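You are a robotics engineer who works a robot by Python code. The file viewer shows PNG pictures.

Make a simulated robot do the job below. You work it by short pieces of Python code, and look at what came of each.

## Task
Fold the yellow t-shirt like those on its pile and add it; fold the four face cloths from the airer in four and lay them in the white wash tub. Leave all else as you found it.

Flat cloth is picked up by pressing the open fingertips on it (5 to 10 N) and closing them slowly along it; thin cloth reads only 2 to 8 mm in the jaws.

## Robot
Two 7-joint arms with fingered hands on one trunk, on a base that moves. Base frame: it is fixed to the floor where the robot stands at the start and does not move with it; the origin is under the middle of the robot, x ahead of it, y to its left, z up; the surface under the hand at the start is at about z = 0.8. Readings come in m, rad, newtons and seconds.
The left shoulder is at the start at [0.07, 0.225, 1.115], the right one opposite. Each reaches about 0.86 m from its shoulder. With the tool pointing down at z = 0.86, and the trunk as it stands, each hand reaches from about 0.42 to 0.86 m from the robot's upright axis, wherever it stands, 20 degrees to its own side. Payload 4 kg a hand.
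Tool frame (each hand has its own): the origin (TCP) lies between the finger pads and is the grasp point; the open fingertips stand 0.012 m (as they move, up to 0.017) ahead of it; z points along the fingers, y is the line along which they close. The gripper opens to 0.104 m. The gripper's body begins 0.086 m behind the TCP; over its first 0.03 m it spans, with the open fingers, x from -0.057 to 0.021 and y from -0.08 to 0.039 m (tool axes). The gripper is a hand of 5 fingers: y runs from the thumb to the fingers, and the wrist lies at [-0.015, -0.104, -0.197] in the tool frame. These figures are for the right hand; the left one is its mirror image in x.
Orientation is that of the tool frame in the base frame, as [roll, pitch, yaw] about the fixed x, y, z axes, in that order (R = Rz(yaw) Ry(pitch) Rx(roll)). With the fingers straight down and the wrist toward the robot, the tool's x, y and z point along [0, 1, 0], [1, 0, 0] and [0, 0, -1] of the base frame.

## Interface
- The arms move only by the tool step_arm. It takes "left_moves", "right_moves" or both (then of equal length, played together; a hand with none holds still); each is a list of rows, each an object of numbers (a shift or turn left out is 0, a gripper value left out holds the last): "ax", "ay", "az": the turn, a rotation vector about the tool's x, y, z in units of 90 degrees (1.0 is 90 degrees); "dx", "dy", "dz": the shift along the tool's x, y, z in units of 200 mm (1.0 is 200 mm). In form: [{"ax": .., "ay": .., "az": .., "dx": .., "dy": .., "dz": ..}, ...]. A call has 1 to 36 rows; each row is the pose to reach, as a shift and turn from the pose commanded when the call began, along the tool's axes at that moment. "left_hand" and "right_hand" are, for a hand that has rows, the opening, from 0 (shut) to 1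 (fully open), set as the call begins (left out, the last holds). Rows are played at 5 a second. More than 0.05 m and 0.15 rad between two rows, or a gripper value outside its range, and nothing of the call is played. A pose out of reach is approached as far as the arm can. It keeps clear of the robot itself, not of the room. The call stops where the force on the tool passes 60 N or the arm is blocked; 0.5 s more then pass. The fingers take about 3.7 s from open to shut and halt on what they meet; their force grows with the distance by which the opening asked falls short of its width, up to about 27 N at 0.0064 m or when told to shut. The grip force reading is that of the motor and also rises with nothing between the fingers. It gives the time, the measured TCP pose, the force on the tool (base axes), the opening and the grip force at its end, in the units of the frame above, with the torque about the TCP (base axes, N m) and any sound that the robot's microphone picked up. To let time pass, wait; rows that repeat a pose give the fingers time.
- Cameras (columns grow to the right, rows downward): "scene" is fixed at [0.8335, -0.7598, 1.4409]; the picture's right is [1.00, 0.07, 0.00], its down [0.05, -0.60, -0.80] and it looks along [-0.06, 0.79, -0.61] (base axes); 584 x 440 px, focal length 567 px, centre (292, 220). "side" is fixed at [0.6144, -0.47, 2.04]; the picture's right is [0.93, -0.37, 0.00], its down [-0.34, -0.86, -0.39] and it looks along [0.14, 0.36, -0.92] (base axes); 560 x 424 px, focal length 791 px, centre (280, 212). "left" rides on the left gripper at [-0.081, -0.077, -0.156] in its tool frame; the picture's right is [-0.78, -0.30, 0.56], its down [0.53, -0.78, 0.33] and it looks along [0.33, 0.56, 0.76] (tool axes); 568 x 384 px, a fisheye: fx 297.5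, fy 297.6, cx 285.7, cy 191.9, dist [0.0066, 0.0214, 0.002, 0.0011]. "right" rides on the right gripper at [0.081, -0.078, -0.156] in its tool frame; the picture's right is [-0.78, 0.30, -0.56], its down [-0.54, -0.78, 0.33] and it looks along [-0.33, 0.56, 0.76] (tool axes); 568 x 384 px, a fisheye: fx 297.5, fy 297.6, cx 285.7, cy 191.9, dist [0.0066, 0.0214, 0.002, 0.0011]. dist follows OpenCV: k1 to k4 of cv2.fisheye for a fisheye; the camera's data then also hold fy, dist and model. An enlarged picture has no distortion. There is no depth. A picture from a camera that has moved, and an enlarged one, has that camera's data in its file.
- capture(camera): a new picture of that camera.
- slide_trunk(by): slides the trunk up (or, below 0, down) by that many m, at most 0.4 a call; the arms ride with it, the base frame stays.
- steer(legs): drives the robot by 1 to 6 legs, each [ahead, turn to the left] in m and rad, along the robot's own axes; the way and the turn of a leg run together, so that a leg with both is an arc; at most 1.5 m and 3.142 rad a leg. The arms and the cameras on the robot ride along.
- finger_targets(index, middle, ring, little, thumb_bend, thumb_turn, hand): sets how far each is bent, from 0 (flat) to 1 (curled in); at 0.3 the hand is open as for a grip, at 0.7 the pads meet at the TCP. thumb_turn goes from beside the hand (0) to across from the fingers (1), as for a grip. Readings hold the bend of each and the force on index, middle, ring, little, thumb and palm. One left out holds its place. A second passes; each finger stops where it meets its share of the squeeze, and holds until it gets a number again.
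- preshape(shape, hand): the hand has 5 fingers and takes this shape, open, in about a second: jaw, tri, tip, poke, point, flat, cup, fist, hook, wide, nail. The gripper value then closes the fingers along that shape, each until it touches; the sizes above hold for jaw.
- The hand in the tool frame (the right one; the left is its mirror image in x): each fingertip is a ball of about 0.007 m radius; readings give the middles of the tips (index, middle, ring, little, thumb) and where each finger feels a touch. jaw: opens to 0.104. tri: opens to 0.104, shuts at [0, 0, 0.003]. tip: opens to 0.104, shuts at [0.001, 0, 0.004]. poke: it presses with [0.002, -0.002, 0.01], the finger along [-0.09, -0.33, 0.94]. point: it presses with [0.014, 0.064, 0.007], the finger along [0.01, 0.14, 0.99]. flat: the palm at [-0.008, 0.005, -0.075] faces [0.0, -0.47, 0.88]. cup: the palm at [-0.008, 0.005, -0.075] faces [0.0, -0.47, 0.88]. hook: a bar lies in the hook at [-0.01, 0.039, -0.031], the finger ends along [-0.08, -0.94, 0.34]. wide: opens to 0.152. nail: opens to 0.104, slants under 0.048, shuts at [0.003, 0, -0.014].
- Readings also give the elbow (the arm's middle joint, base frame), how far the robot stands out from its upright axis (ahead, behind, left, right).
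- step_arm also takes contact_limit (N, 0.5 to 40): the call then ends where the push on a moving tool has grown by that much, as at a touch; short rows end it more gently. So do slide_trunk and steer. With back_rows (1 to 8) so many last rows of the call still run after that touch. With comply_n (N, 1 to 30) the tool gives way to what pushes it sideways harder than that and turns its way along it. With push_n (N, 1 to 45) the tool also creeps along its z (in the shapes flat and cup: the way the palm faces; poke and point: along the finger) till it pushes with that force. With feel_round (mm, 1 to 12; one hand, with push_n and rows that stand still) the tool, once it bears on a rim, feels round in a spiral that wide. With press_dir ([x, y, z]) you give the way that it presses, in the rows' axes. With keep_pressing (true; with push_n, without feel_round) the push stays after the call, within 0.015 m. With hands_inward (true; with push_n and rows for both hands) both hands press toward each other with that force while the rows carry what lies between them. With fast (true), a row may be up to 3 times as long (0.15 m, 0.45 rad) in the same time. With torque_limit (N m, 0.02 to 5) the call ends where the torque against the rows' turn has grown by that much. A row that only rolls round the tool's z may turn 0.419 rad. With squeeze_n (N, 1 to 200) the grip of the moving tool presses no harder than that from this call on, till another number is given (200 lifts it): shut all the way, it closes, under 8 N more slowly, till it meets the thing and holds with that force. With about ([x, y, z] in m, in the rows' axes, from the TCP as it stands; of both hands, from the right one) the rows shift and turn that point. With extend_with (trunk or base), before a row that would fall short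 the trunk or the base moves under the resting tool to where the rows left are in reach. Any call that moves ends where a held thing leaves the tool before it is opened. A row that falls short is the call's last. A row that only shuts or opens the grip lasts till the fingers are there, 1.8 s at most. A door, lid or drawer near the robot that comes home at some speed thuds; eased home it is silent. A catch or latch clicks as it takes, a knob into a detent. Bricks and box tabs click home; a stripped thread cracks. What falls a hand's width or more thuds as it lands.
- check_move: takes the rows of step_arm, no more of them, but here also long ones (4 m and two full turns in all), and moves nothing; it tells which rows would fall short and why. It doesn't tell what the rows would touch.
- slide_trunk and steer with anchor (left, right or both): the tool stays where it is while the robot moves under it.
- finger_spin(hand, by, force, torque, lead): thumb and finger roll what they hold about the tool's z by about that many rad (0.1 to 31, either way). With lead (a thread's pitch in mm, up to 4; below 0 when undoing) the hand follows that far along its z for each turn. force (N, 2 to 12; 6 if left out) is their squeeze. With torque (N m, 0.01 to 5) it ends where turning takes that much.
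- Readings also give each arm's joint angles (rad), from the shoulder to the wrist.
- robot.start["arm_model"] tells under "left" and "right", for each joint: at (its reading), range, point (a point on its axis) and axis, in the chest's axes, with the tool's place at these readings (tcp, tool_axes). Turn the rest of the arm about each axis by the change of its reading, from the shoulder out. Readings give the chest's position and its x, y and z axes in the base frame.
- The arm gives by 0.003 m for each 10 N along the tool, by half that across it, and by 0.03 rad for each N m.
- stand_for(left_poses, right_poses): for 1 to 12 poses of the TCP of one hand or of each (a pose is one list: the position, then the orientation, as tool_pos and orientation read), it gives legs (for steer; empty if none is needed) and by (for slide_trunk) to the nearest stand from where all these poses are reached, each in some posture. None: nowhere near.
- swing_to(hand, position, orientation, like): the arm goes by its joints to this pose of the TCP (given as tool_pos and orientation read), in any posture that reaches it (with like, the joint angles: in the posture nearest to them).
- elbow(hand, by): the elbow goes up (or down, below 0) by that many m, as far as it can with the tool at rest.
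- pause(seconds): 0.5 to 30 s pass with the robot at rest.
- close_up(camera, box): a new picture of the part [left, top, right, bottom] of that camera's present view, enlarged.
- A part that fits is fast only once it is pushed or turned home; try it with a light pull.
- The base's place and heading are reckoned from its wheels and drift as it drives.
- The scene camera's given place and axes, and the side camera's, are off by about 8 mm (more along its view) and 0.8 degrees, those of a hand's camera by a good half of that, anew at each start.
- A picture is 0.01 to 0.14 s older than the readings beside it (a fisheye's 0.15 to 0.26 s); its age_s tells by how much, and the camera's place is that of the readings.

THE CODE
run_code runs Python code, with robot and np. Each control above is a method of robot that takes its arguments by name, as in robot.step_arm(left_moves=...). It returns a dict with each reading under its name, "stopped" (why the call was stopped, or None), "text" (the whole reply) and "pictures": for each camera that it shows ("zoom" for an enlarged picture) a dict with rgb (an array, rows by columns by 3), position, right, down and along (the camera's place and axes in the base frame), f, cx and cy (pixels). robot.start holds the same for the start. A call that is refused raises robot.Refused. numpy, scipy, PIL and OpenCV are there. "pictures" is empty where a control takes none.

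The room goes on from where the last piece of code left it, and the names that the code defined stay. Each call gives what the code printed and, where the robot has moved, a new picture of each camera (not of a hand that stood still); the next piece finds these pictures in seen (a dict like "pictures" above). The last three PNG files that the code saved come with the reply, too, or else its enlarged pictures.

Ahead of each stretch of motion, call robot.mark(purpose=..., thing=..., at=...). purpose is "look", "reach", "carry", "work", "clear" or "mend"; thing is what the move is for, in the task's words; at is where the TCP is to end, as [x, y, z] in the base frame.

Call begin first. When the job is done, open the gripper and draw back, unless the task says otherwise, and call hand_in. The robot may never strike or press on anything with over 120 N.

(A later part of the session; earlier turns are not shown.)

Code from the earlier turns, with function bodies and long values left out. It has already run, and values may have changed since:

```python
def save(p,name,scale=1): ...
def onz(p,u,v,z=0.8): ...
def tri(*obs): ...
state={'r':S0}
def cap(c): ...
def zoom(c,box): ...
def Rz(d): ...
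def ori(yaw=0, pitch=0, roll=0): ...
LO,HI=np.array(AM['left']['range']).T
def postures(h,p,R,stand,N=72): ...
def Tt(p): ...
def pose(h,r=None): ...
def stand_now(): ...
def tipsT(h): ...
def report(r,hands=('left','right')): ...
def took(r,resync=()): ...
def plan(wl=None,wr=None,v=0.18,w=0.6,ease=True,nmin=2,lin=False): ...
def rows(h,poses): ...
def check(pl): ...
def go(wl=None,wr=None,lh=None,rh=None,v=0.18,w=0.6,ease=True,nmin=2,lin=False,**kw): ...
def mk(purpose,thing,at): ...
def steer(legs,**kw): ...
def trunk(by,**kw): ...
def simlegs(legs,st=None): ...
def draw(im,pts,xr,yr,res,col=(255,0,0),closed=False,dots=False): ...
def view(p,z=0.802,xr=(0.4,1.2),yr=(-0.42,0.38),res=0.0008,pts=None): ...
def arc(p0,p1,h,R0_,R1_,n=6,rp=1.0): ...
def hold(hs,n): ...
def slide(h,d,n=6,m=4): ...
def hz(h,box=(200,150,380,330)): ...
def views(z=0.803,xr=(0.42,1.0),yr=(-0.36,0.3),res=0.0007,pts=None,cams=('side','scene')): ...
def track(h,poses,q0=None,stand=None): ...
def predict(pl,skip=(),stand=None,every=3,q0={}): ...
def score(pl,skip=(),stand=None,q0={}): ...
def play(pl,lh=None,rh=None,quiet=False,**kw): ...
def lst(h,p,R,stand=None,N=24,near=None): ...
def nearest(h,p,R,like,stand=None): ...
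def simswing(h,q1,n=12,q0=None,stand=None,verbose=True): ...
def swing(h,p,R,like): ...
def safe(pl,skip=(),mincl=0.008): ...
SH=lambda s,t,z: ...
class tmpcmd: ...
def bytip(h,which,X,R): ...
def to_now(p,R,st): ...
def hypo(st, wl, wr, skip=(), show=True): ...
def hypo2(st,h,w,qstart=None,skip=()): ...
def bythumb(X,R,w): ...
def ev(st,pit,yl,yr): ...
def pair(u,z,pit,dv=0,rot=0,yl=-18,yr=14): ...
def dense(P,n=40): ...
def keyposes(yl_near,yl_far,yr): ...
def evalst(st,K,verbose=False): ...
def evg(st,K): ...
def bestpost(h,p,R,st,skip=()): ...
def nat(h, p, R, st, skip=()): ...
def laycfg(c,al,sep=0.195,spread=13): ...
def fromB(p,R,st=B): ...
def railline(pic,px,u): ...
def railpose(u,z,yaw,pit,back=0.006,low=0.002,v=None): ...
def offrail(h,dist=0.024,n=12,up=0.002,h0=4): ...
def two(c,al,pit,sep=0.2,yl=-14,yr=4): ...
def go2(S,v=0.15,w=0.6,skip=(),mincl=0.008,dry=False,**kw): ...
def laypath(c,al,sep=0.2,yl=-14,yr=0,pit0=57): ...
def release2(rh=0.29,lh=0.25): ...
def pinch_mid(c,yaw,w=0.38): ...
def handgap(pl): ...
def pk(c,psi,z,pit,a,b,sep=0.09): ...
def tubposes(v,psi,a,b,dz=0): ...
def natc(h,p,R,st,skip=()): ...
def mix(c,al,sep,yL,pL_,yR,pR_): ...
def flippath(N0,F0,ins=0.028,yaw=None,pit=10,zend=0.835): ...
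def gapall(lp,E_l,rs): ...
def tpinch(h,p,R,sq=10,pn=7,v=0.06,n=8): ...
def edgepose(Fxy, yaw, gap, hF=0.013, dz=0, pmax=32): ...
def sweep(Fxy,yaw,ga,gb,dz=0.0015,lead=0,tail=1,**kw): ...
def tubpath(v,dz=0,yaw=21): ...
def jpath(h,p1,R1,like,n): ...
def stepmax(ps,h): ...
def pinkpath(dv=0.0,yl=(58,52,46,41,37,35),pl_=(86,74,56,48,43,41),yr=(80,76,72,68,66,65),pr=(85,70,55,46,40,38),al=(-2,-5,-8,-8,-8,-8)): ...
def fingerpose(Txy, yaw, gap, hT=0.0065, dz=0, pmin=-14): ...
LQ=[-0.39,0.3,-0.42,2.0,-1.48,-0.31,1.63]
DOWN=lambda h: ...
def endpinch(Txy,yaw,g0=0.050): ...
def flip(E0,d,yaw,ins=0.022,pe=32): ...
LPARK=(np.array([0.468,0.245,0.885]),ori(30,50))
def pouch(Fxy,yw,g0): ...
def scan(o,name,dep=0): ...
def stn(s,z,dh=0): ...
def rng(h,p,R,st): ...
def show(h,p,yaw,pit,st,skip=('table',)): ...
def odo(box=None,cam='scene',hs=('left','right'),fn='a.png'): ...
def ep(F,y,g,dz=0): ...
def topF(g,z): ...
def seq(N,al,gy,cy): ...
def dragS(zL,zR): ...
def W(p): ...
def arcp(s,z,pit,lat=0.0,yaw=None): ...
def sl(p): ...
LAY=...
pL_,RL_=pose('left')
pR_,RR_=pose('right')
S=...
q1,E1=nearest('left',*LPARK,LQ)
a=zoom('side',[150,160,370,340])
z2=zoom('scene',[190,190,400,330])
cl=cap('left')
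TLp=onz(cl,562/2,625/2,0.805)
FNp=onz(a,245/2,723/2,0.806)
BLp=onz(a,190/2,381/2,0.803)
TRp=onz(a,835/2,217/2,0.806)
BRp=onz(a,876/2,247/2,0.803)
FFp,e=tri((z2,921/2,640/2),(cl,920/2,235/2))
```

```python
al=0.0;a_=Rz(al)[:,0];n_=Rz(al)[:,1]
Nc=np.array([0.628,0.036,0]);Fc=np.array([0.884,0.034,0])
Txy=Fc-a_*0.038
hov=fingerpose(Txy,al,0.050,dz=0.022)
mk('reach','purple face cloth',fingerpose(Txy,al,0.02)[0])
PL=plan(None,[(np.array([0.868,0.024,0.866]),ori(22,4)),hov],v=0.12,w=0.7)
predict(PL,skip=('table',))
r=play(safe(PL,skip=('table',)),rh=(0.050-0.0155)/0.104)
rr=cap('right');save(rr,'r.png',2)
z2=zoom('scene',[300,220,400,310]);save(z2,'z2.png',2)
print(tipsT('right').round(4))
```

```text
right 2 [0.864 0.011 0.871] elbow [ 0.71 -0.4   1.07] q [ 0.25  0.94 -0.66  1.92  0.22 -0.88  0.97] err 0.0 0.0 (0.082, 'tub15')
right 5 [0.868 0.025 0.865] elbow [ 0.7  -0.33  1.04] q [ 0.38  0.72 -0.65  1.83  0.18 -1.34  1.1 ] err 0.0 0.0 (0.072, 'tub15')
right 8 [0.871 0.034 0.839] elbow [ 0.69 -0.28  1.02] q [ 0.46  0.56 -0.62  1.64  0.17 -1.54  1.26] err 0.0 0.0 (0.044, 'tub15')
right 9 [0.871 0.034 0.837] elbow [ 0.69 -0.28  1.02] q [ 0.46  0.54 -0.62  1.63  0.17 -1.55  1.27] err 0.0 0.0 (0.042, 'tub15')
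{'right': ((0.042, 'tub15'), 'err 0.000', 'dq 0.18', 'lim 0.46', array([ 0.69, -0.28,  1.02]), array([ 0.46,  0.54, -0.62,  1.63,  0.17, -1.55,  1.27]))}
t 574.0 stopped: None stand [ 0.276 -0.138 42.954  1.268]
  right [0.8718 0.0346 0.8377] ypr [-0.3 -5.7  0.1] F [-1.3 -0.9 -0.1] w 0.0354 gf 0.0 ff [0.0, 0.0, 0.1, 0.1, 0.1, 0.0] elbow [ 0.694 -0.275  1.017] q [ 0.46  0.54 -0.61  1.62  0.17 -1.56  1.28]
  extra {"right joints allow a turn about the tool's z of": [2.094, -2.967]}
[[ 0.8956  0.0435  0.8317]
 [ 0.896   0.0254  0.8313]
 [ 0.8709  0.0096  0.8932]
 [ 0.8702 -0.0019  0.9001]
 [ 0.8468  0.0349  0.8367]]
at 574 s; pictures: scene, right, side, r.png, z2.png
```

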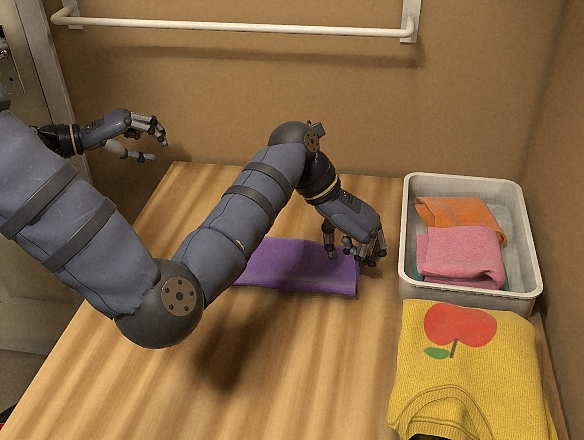

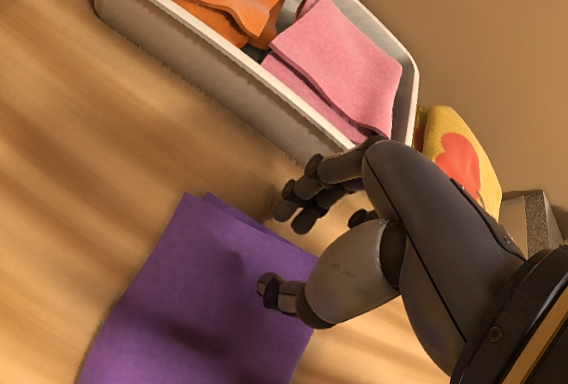

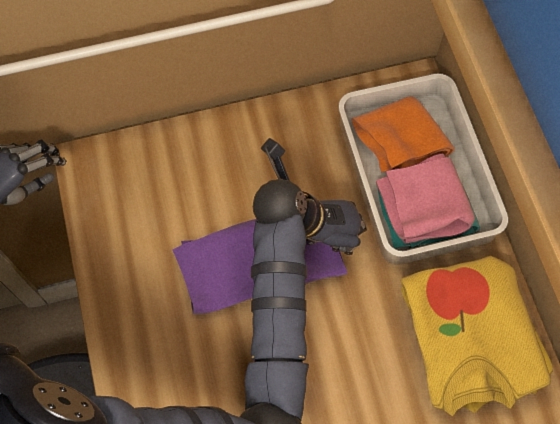

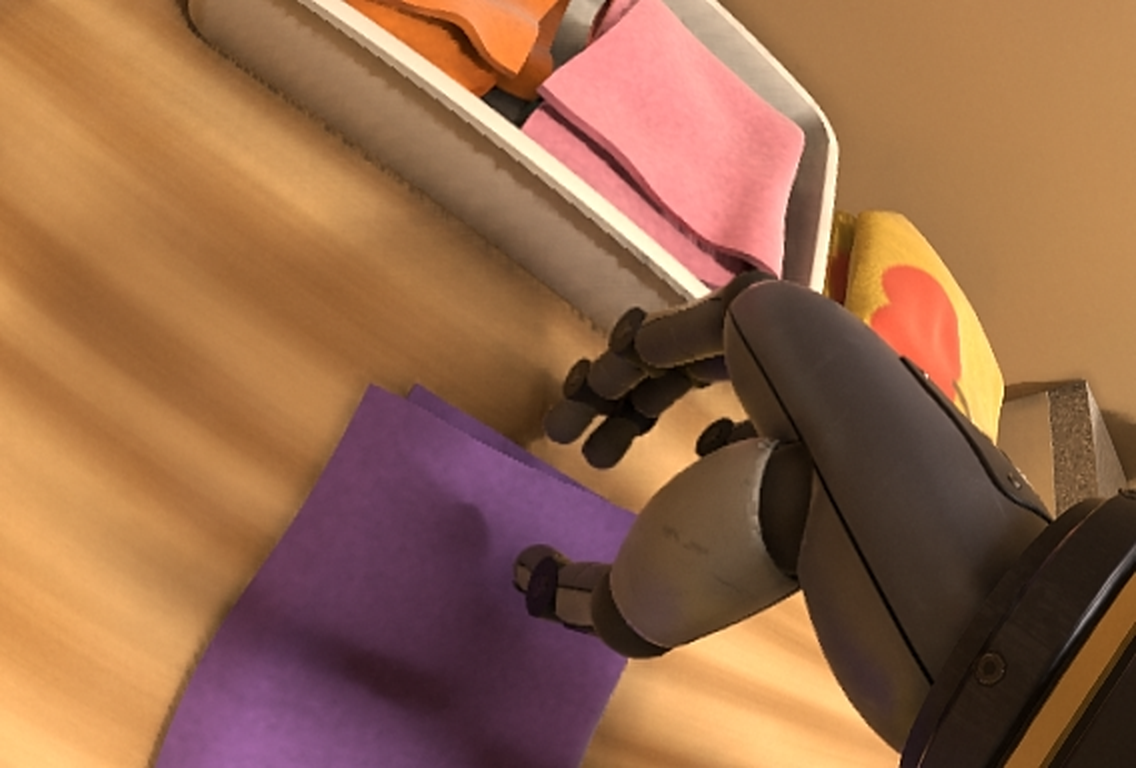

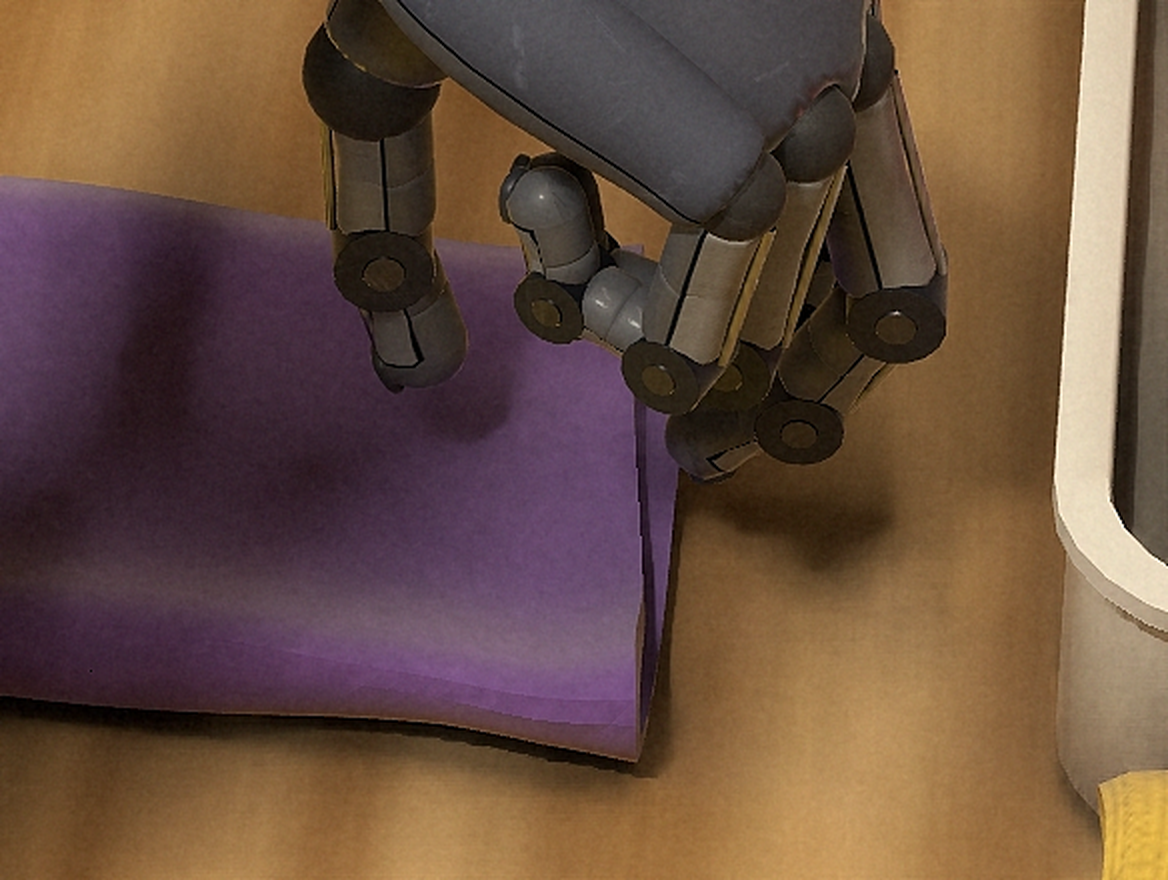

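```python
e1=onz(rr,520/2,448/2,0.8035);e2=onz(rr,600/2,497/2,0.8035);t1=onz(rr,520/2,460/2,0.808);cT=onz(rr,372/2,384/2,0.807);cB=onz(rr,415/2,383/2,0.8035)
print(e1.round(4),e2.round(4),t1.round(4),cT.round(4),cB.round(4))
ue=(e1[0]+e2[0])/2
assert 0.88<ue<0.895
Txy=np.array([ue-0.040,0.032,0])
r=endpinch(Txy,al)
p,R=pose('right');ppinch=p.copy()
mk('work','purple face cloth',Nc+a_*0.025+[0,0,0.846])
r=go(None,[(p-a_*0.012+[0,0,0.04],ori(al,-4))],v=0.08,nmin=3)
rr=cap('right');save(rr,'r.png',2)
z2=zoom('scene',[280,200,400,310]);save(z2,'z2.png',2)
```

```text
[0.8908 0.0456 0.8035] [0.8907 0.0069 0.8035] [0.885  0.0454 0.808 ] [0.8802 0.1038 0.807 ] [0.8903 0.0909 0.8035]
pressed [0.8754 0.0315 0.8138] -0.0031 [2.0, 0.8, 5.0] [0.5, 0.9, 0.0, 0.0, 0.1, 0.1]
t 578.4 stopped: None stand [ 0.274 -0.139 42.954  1.268]
  right [0.8651 0.0325 0.8138] ypr [-0.3 -9.1  0.1] F [1.4 0.8 5.2] w 0.0039 gf 10.6 ff [0.0, 0.0, 0.0, 0.0, 0.1, 0.0] elbow [ 0.687 -0.274  1.012] q [ 0.44  0.52 -0.6   1.56  0.2  -1.51  1.26]
  extra {'left_mean force': [-0.93, 1.57, 2.33], 'right_mean force': [1.26, 0.38, 5.84], "right joints allow a turn about the tool's z of": [1.745, -2.618]}
t 579.7 stopped: None stand [ 0.276 -0.139 42.954  1.268]
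  right [0.8529 0.0315 0.8532] ypr [-0.3 -3.9  0.1] F [-0.   1.2 -1.8] w 0.002 gf 9.6 ff [0.0, 0.0, 0.0, 0.0, 0.0, 0.1] elbow [ 0.688 -0.282  1.013] q [ 0.43  0.55 -0.61  1.73  0.12 -1.62  1.3 ]
  extra {"right joints allow a turn about the tool's z of": [0.698, -4.014]}
at 580 s; pictures: scene, right, side, r.png, z2.png
```

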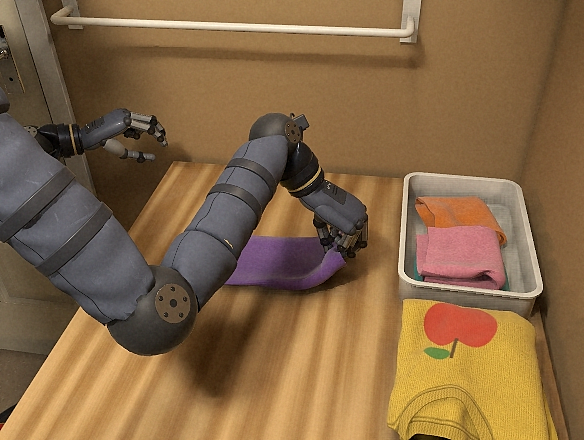

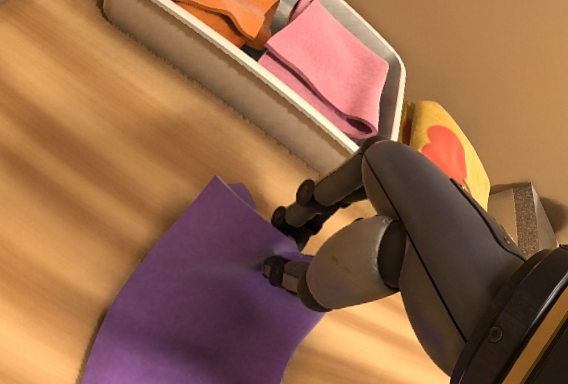

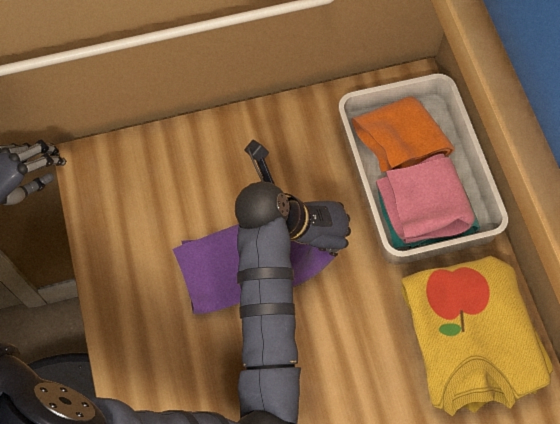

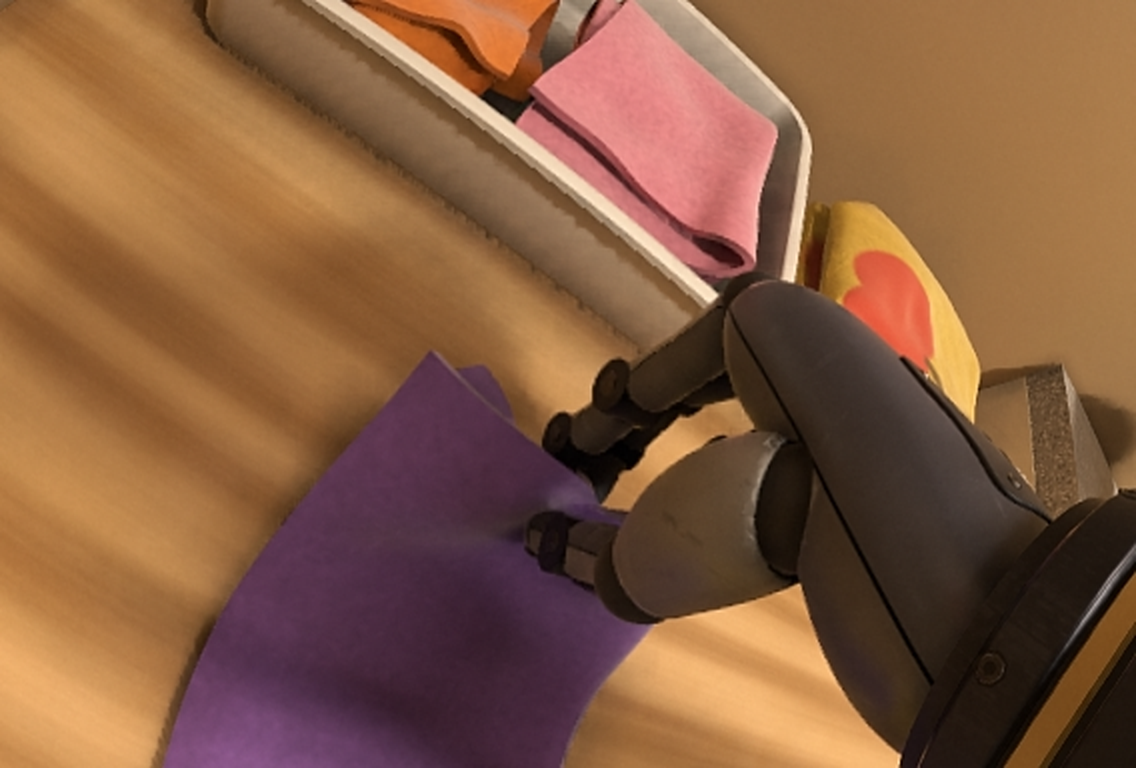

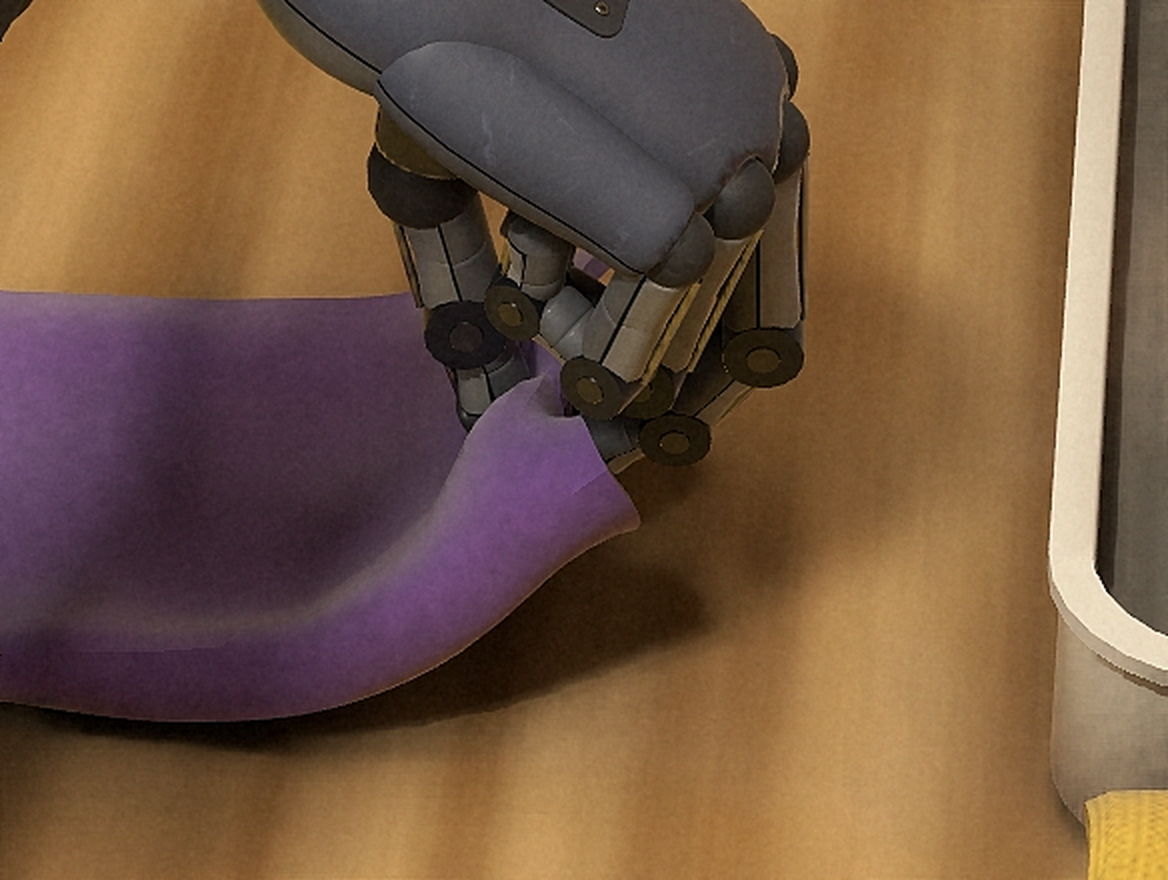

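```python
zl=zoom('left',[470,0,568,150]);save(zl,'zl.png',2)
ARC=[arcp(0.175,0.890,3,lat=-0.003),arcp(0.118,0.898,15,lat=-0.002),arcp(0.066,0.880,27),arcp(0.040,0.872,38),arcp(0.026,0.858,46)]
PL=plan(None,ARC+[arcp(0.025,0.846,49,lat=-0.002,yaw=-12)],v=0.10)
predict(PL);check(PL)
lp=pose('left');print(gapall(lp,Tt(state['r']['left_elbow']),PL['right'][-8:]))
```

```text
right 2 [0.826 0.033 0.879] elbow [ 0.68 -0.28  1.01] q [ 0.41  0.54 -0.66  1.87  0.04 -1.73  1.35] err 0.0 0.0 (0.094, 'counter5')
right 5 [0.772 0.033 0.896] elbow [ 0.67 -0.28  1.  ] q [ 0.37  0.5  -0.82  2.03 -0.21 -1.88  1.45] err 0.0 0.0 (0.087, 'counter5')
right 8 [0.714 0.035 0.889] elbow [ 0.64 -0.27  0.98] q [ 0.33  0.42 -1.07  2.04 -0.58 -1.99  1.55] err 0.0 0.0 (0.087, 'counter5')
right 11 [0.665 0.036 0.87 ] elbow [ 0.58 -0.27  0.95] q [ 0.18  0.28 -1.22  1.85 -1.07 -1.99  1.6 ] err 0.0 0.0 (0.079, 'counter5')
right 14 [0.653 0.034 0.847] elbow [ 0.51 -0.24  0.94] q [ 0.07  0.08 -1.07  1.54 -1.36 -1.99  1.68] err 0.0 0.0 (0.054, 'table13')
right 15 [0.653 0.034 0.846] elbow [ 0.5  -0.24  0.94] q [ 0.06  0.06 -1.05  1.52 -1.38 -1.99  1.68] err 0.0 0.0 (0.053, 'table13')
16 rows: every row is in reach
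right fingertips at the last pose, as now bent (base frame): [[0.663, -0.032, 0.846], [0.659, -0.049, 0.849], [0.595, -0.045, 0.884], [0.587, -0.055, 0.886], [0.647, -0.036, 0.833]]
[np.float64(0.149), np.float64(0.117), np.float64(0.082), np.float64(0.051), np.float64(0.033), np.float64(0.019), np.float64(0.015), np.float64(0.014)]
at 580 s; pictures: scene, side, zl.png
```

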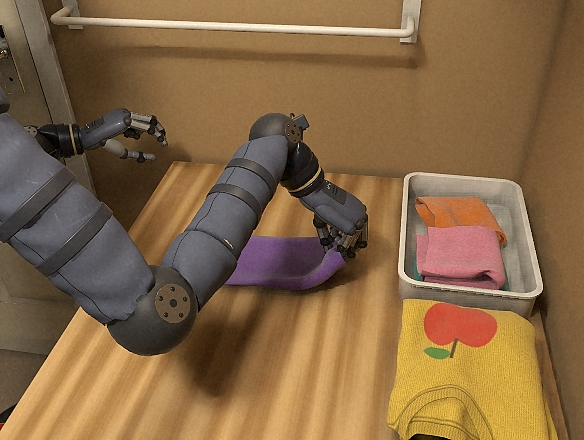

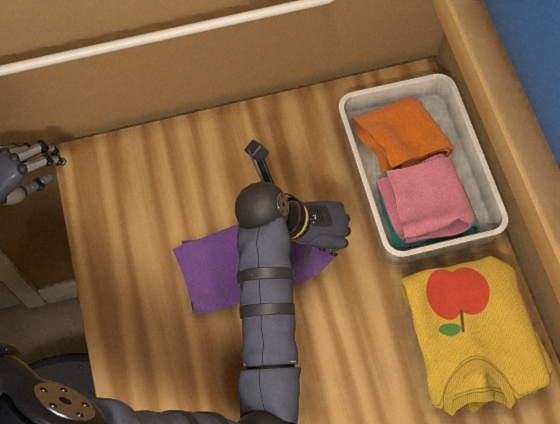

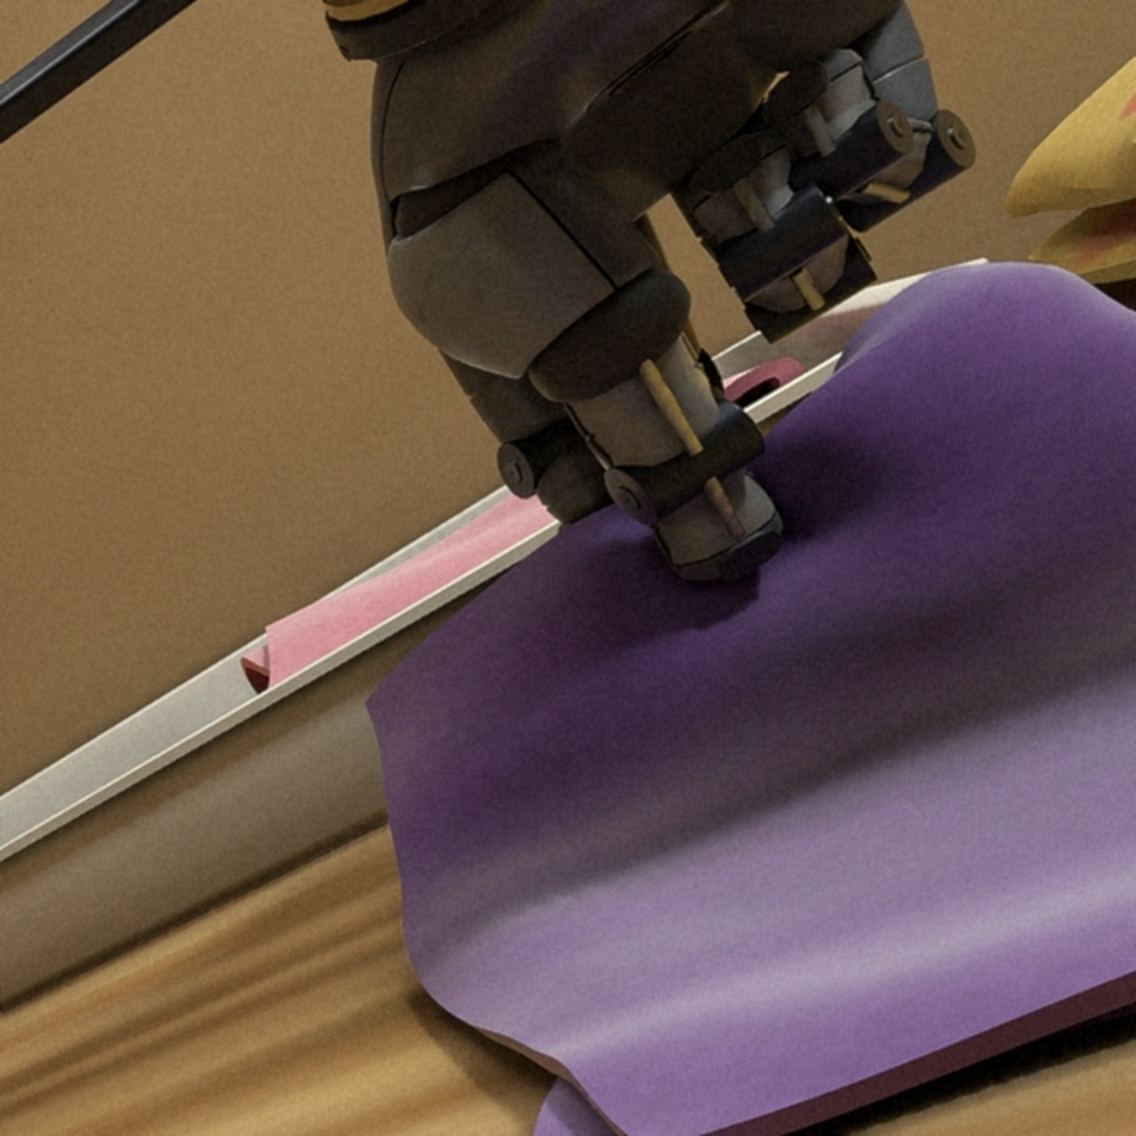

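```python
for ys in ((6,10,10,6,2,-3),(8,14,14,9,4,-4)):
    ARC=[arcp(0.175,0.890,3,lat=-0.003,yaw=ys[0]),arcp(0.118,0.898,16,lat=-0.002,yaw=ys[1]),arcp(0.066,0.880,29,yaw=ys[2]),arcp(0.040,0.870,40,yaw=ys[3]),arcp(0.027,0.856,47,yaw=ys[4]),arcp(0.025,0.846,49,lat=-0.002,yaw=ys[5])]
    PL=plan(None,ARC,v=0.10);predict(PL,every=2)
    print(gapall(lp,Tt(state['r']['left_elbow']),PL['right'][-4:]))
```

```text
right 1 [0.841 0.033 0.866] elbow [ 0.69 -0.29  1.01] q [ 0.42  0.55 -0.63  1.8   0.1  -1.66  1.3 ] err 0.0 0.0 (0.088, 'tub15')
right 3 [0.809 0.033 0.888] elbow [ 0.68 -0.29  1.01] q [ 0.39  0.57 -0.69  1.96  0.02 -1.72  1.32] err 0.0 0.0 (0.087, 'counter5')
right 5 [0.771 0.033 0.896] elbow [ 0.67 -0.3   1.  ] q [ 0.34  0.57 -0.81  2.08 -0.19 -1.76  1.38] err 0.0 0.0 (0.075, 'counter5')
right 7 [0.732 0.035 0.896] elbow [ 0.65 -0.3   0.99] q [ 0.29  0.53 -0.98  2.13 -0.46 -1.81  1.44] err 0.0 0.0 (0.067, 'counter5')
right 9 [0.695 0.036 0.88 ] elbow [ 0.63 -0.3   0.98] q [ 0.24  0.47 -1.15  2.07 -0.75 -1.84  1.53] err 0.0 0.0 (0.061, 'counter5')
right 11 [0.665 0.036 0.868] elbow [ 0.6  -0.28  0.96] q [ 0.21  0.35 -1.29  1.88 -1.06 -1.96  1.63] err 0.0 0.0 (0.072, 'counter5')
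right 13 [0.653 0.035 0.849] elbow [ 0.54 -0.26  0.94] q [ 0.1   0.2  -1.2   1.64 -1.29 -1.96  1.68] err 0.0 0.0 (0.056, 'table13')
right 14 [0.653 0.034 0.846] elbow [ 0.54 -0.26  0.94] q [ 0.1   0.19 -1.19  1.62 -1.29 -1.97  1.69] err 0.0 0.0 (0.053, 'table13')
[np.float64(0.063), np.float64(0.04), np.float64(0.03), np.float64(0.028)]
right 1 [0.841 0.033 0.867] elbow [ 0.69 -0.29  1.01] q [ 0.42  0.56 -0.63  1.81  0.1  -1.65  1.3 ] err 0.0 0.0 (0.088, 'tub15')
right 3 [0.807 0.033 0.889] elbow [ 0.68 -0.3   1.01] q [ 0.38  0.58 -0.69  1.98  0.03 -1.7   1.3 ] err 0.0 0.0 (0.085, 'counter5')
right 5 [0.767 0.034 0.897] elbow [ 0.67 -0.31  1.  ] q [ 0.32  0.59 -0.82  2.11 -0.2  -1.72  1.35] err 0.0 0.0 (0.071, 'counter5')
right 7 [0.726 0.035 0.894] elbow [ 0.65 -0.32  0.99] q [ 0.26  0.56 -0.99  2.16 -0.5  -1.74  1.42] err 0.0 0.0 (0.059, 'counter5')
right 9 [0.689 0.036 0.878] elbow [ 0.62 -0.31  0.98] q [ 0.21  0.48 -1.17  2.07 -0.82 -1.78  1.53] err 0.0 0.0 (0.052, 'counter5')
right 11 [0.66  0.036 0.864] elbow [ 0.59 -0.28  0.96] q [ 0.17  0.34 -1.28  1.84 -1.13 -1.92  1.64] err 0.0 0.0 (0.065, 'counter5')
right 13 [0.653 0.035 0.847] elbow [ 0.55 -0.26  0.94] q [ 0.12  0.2  -1.21  1.63 -1.27 -1.98  1.69] err 0.0 0.0 (0.055, 'table13')
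right 14 [0.653 0.034 0.846] elbow [ 0.54 -0.26  0.94] q [ 0.11  0.18 -1.19  1.61 -1.29 -1.99  1.7 ] err 0.0 0.0 (0.053, 'table13')
[np.float64(0.059), np.float64(0.038), np.float64(0.028), np.float64(0.026)]
at 580 s; pictures: none, as the robot has not moved
```

```python
print(LO.round(2),HI.round(2))
q,E,m=postures('right',*pose('right'),stand_now(),120)
qn=np.array(state['r']['right_joint angles'])
ys=(3,5,5,3,0,-5)
ARC=[arcp(0.175,0.890,3,lat=-0.003,yaw=ys[0]),arcp(0.118,0.898,16,lat=-0.002,yaw=ys[1]),arcp(0.066,0.880,29,yaw=ys[2]),arcp(0.040,0.870,40,yaw=ys[3]),arcp(0.027,0.856,47,yaw=ys[4]),arcp(0.025,0.846,49,lat=-0.002,yaw=ys[5])]
PL=plan(None,ARC,v=0.10)
for zE in (0.98,0.965,0.955):
    k=(np.linalg.norm(q-qn,axis=1)<1.6)&(q[:,1]>0.05)&(q[:,1]<0.6);i=np.argmin(np.where(k,np.abs(E[:,2]-zE),9))
    o=track('right',PL['right'],q[i]);qs=np.array([x[0] for x in o])
    print(E[i].round(3),q[i].round(2),'min q6',qs[:,5].min().round(2),'min q2',qs[:,1].min().round(2),score(PL,q0={'right':q[i]}))
```

```text
[-1.15 -0.4  -2.57  0.03 -2.86 -2.01 -3.  ] [2.97 2.57 2.57 2.51 2.86 2.01 3.  ]
[ 0.64  -0.258  0.979] [ 0.32  0.37 -0.38  1.73 -0.06 -1.63  1.09] min q6 -1.93 min q2 0.14 {'right': ((0.05, 'counter5'), 'err 0.000', 'dq 0.16', 'lim 0.08', array([ 0.52, -0.26,  0.94]), array([ 0.05,  0.14, -1.11,  1.6 , -1.36, -1.93,  1.68]))}
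[ 0.612 -0.24   0.966] [ 0.28  0.26 -0.26  1.73 -0.17 -1.62  0.97] min q6 -1.81 min q2 0.08 {'right': ((0.052, 'counter5'), 'err 0.000', 'dq 0.16', 'lim 0.20', array([ 0.48, -0.27,  0.94]), array([-0.05,  0.08, -0.98,  1.6 , -1.48, -1.81,  1.66]))}
[ 0.576 -0.21   0.955] [ 0.25  0.1  -0.12  1.73 -0.3  -1.58  0.81] min q6 -1.65 min q2 -0.01 {'right': ((0.053, 'table13'), 'err 0.000', 'dq 0.17', 'lim 0.36', array([ 0.44, -0.27,  0.94]), array([-0.17, -0.01, -0.82,  1.6 , -1.63, -1.65,  1.66]))}
at 580 s; pictures: none, as the robot has not moved
```

```python
r=took(robot.elbow(hand='right',by=-0.047),('right',));report(r,('right',))
PL=plan(None,ARC[:5],v=0.10)
r=play(safe(PL))
rr=cap('right');save(rr,'r.png',2)
z2=zoom('scene',[170,190,340,320]);save(z2,'z2.png',2)
a=zoom('side',[130,190,310,350]);save(a,'a.png',2)
```

```text
t 580.7 stopped: None stand [ 0.275 -0.138 42.954  1.268]
  right [0.8527 0.0321 0.8534] ypr [-0.3 -4.   0.2] F [0.3 1.1 0.2] w 0.002 gf 10.1 ff [0.1, 0.0, 0.1, 0.0, 0.1, 0.1] elbow [ 0.617 -0.242  0.968] q [ 0.29  0.27 -0.28  1.73 -0.14 -1.62  0.98]
{'right': ((0.05, 'counter5'), 'err 0.000', 'dq 0.17', 'lim 0.24', array([ 0.5 , -0.28,  0.94]), array([-0.04,  0.15, -1.01,  1.71, -1.42, -1.77,  1.61]))}
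t 584.0 stopped: None stand [ 0.276 -0.139 42.954  1.269]
  right [0.6548 0.036  0.8555] ypr [ 0.4 47.2 -0.3] F [-0.4 -0.8  0. ] w 0.0021 gf 10.3 ff [0.0, 0.1, 0.2, 0.1, 0.1, 0.1] elbow [ 0.501 -0.283  0.94 ] q [-0.04  0.16 -1.02  1.7  -1.42 -1.77  1.61]
  extra {"right joints allow a turn about the tool's z of": [0.698, -5.411]}
at 584 s; pictures: scene, right, side, r.png, z2.png, a.png
```

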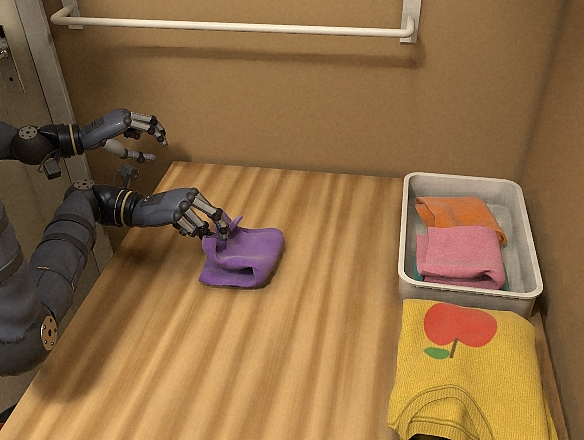

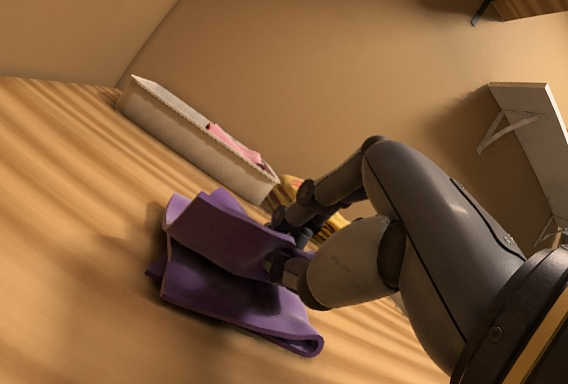

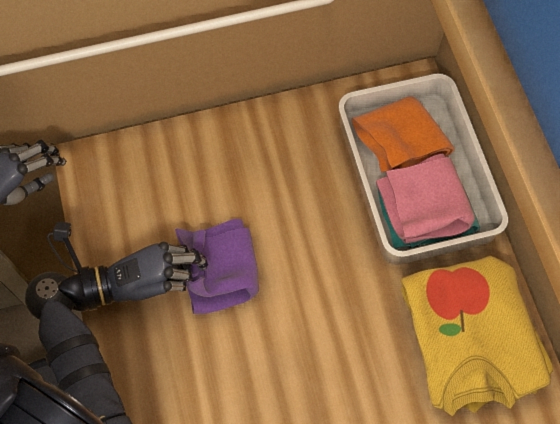

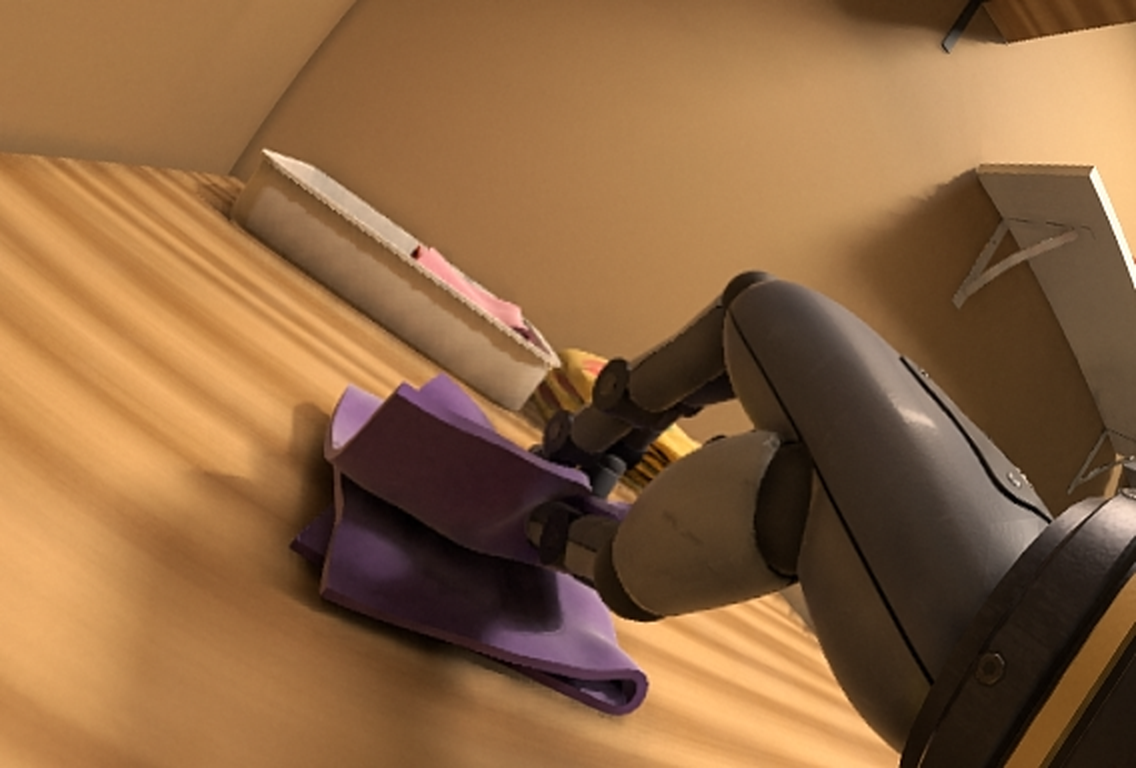

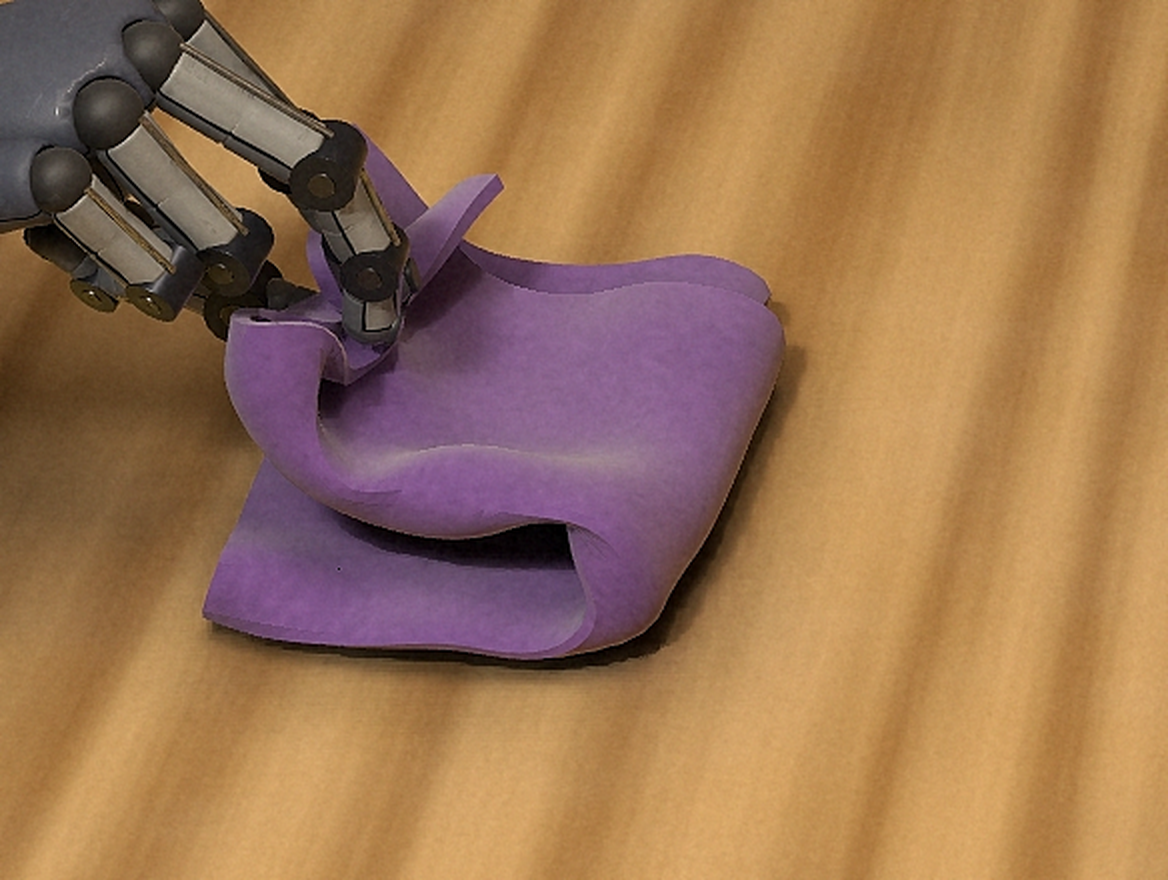

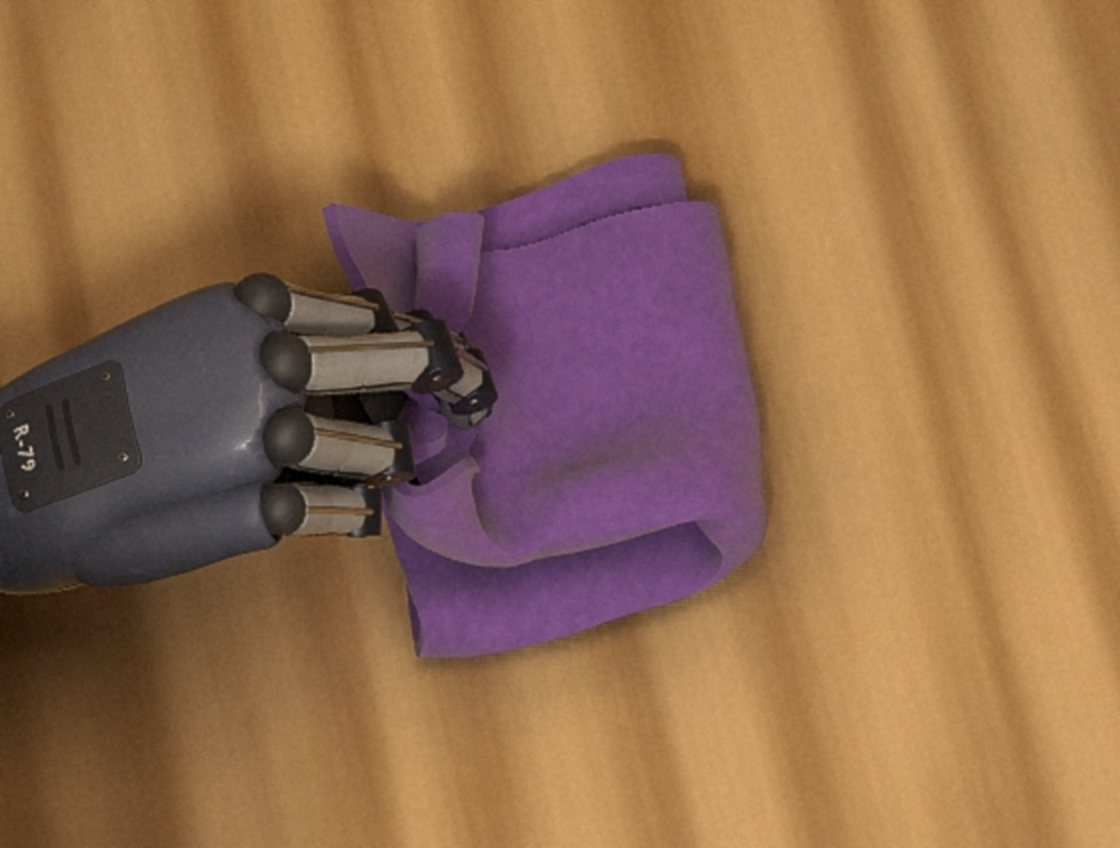

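```python
print('spineL',sl(onz(a,718/2,205/2,0.818)),sl(onz(a,680/2,160/2,0.815)),'spineR',sl(onz(a,765/2,530/2,0.825)),sl(onz(z2,660/2,615/2,0.81)))
for nm,obs in [('c4',[(z2,498/2,178/2),(a,482/2,214/2)]),('c3',[(z2,360/2,125/2),(a,328/2,207/2)]),('foldcorner',[(z2,235/2,318/2),(a,392/2,497/2)]),('fold mid',[(z2,470/2,525/2),(a,590/2,548/2)]),('FN',[(z2,203/2,612/2),(a,418/2,656/2)])]:
    X,e=tri(*obs);print(nm,sl(X),e)
```

```text
spineL (np.float64(0.1222), np.float64(0.0512), np.float64(0.818)) (np.float64(0.1146), np.float64(0.0703), np.float64(0.815)) spineR (np.float64(0.1093), np.float64(-0.0575), np.float64(0.825)) (np.float64(0.1103), np.float64(-0.0497), np.float64(0.81))
c4 (np.float64(0.0497), np.float64(0.0497), np.float64(0.86)) [0.0002, 0.0002]
c3 (np.float64(0.0072), np.float64(0.0648), np.float64(0.861)) [0.0018, 0.0018]
foldcorner (np.float64(0.0061), np.float64(-0.0352), np.float64(0.877)) [0.0016, 0.0016]
fold mid (np.float64(0.0607), np.float64(-0.0488), np.float64(0.83)) [0.004, 0.004]
FN (np.float64(-0.0003), np.float64(-0.0629), np.float64(0.807)) [0.0003, 0.0003]
at 584 s; pictures: none, as the robot has not moved
```

```python
PL=plan(None,[arcp(0.026,0.845,52,lat=-0.002,yaw=14)],v=0.05,w=0.35)
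r=play(safe(PL,mincl=0.004))
rr=cap('right');save(rr,'r.png',2)
z2=zoom('scene',[170,190,340,320]);save(z2,'z2.png',2)
a=zoom('side',[130,190,310,350]);save(a,'a.png',2)
```

```text
{'right': ((0.031, 'counter5'), 'err 0.000', 'dq 0.04', 'lim 0.25', array([ 0.53, -0.32,  0.95]), array([-0.06,  0.32, -1.11,  1.73, -1.46, -1.62,  1.72]))}
t 585.4 stopped: None stand [ 0.275 -0.139 42.954  1.269]
  right [0.6541 0.0334 0.8437] ypr [13.9 51.9 -0.2] F [-0.9 -0.8 -1.2] w 0.0021 gf 9.7 ff [0.0, 0.1, 0.0, 0.0, 0.1, 0.0] elbow [ 0.53  -0.325  0.949] q [-0.06  0.31 -1.1   1.73 -1.46 -1.62  1.72]
  extra {"right joints allow a turn about the tool's z of": [1.396, -5.061]}
at 585 s; pictures: scene, right, side, r.png, z2.png, a.png
```

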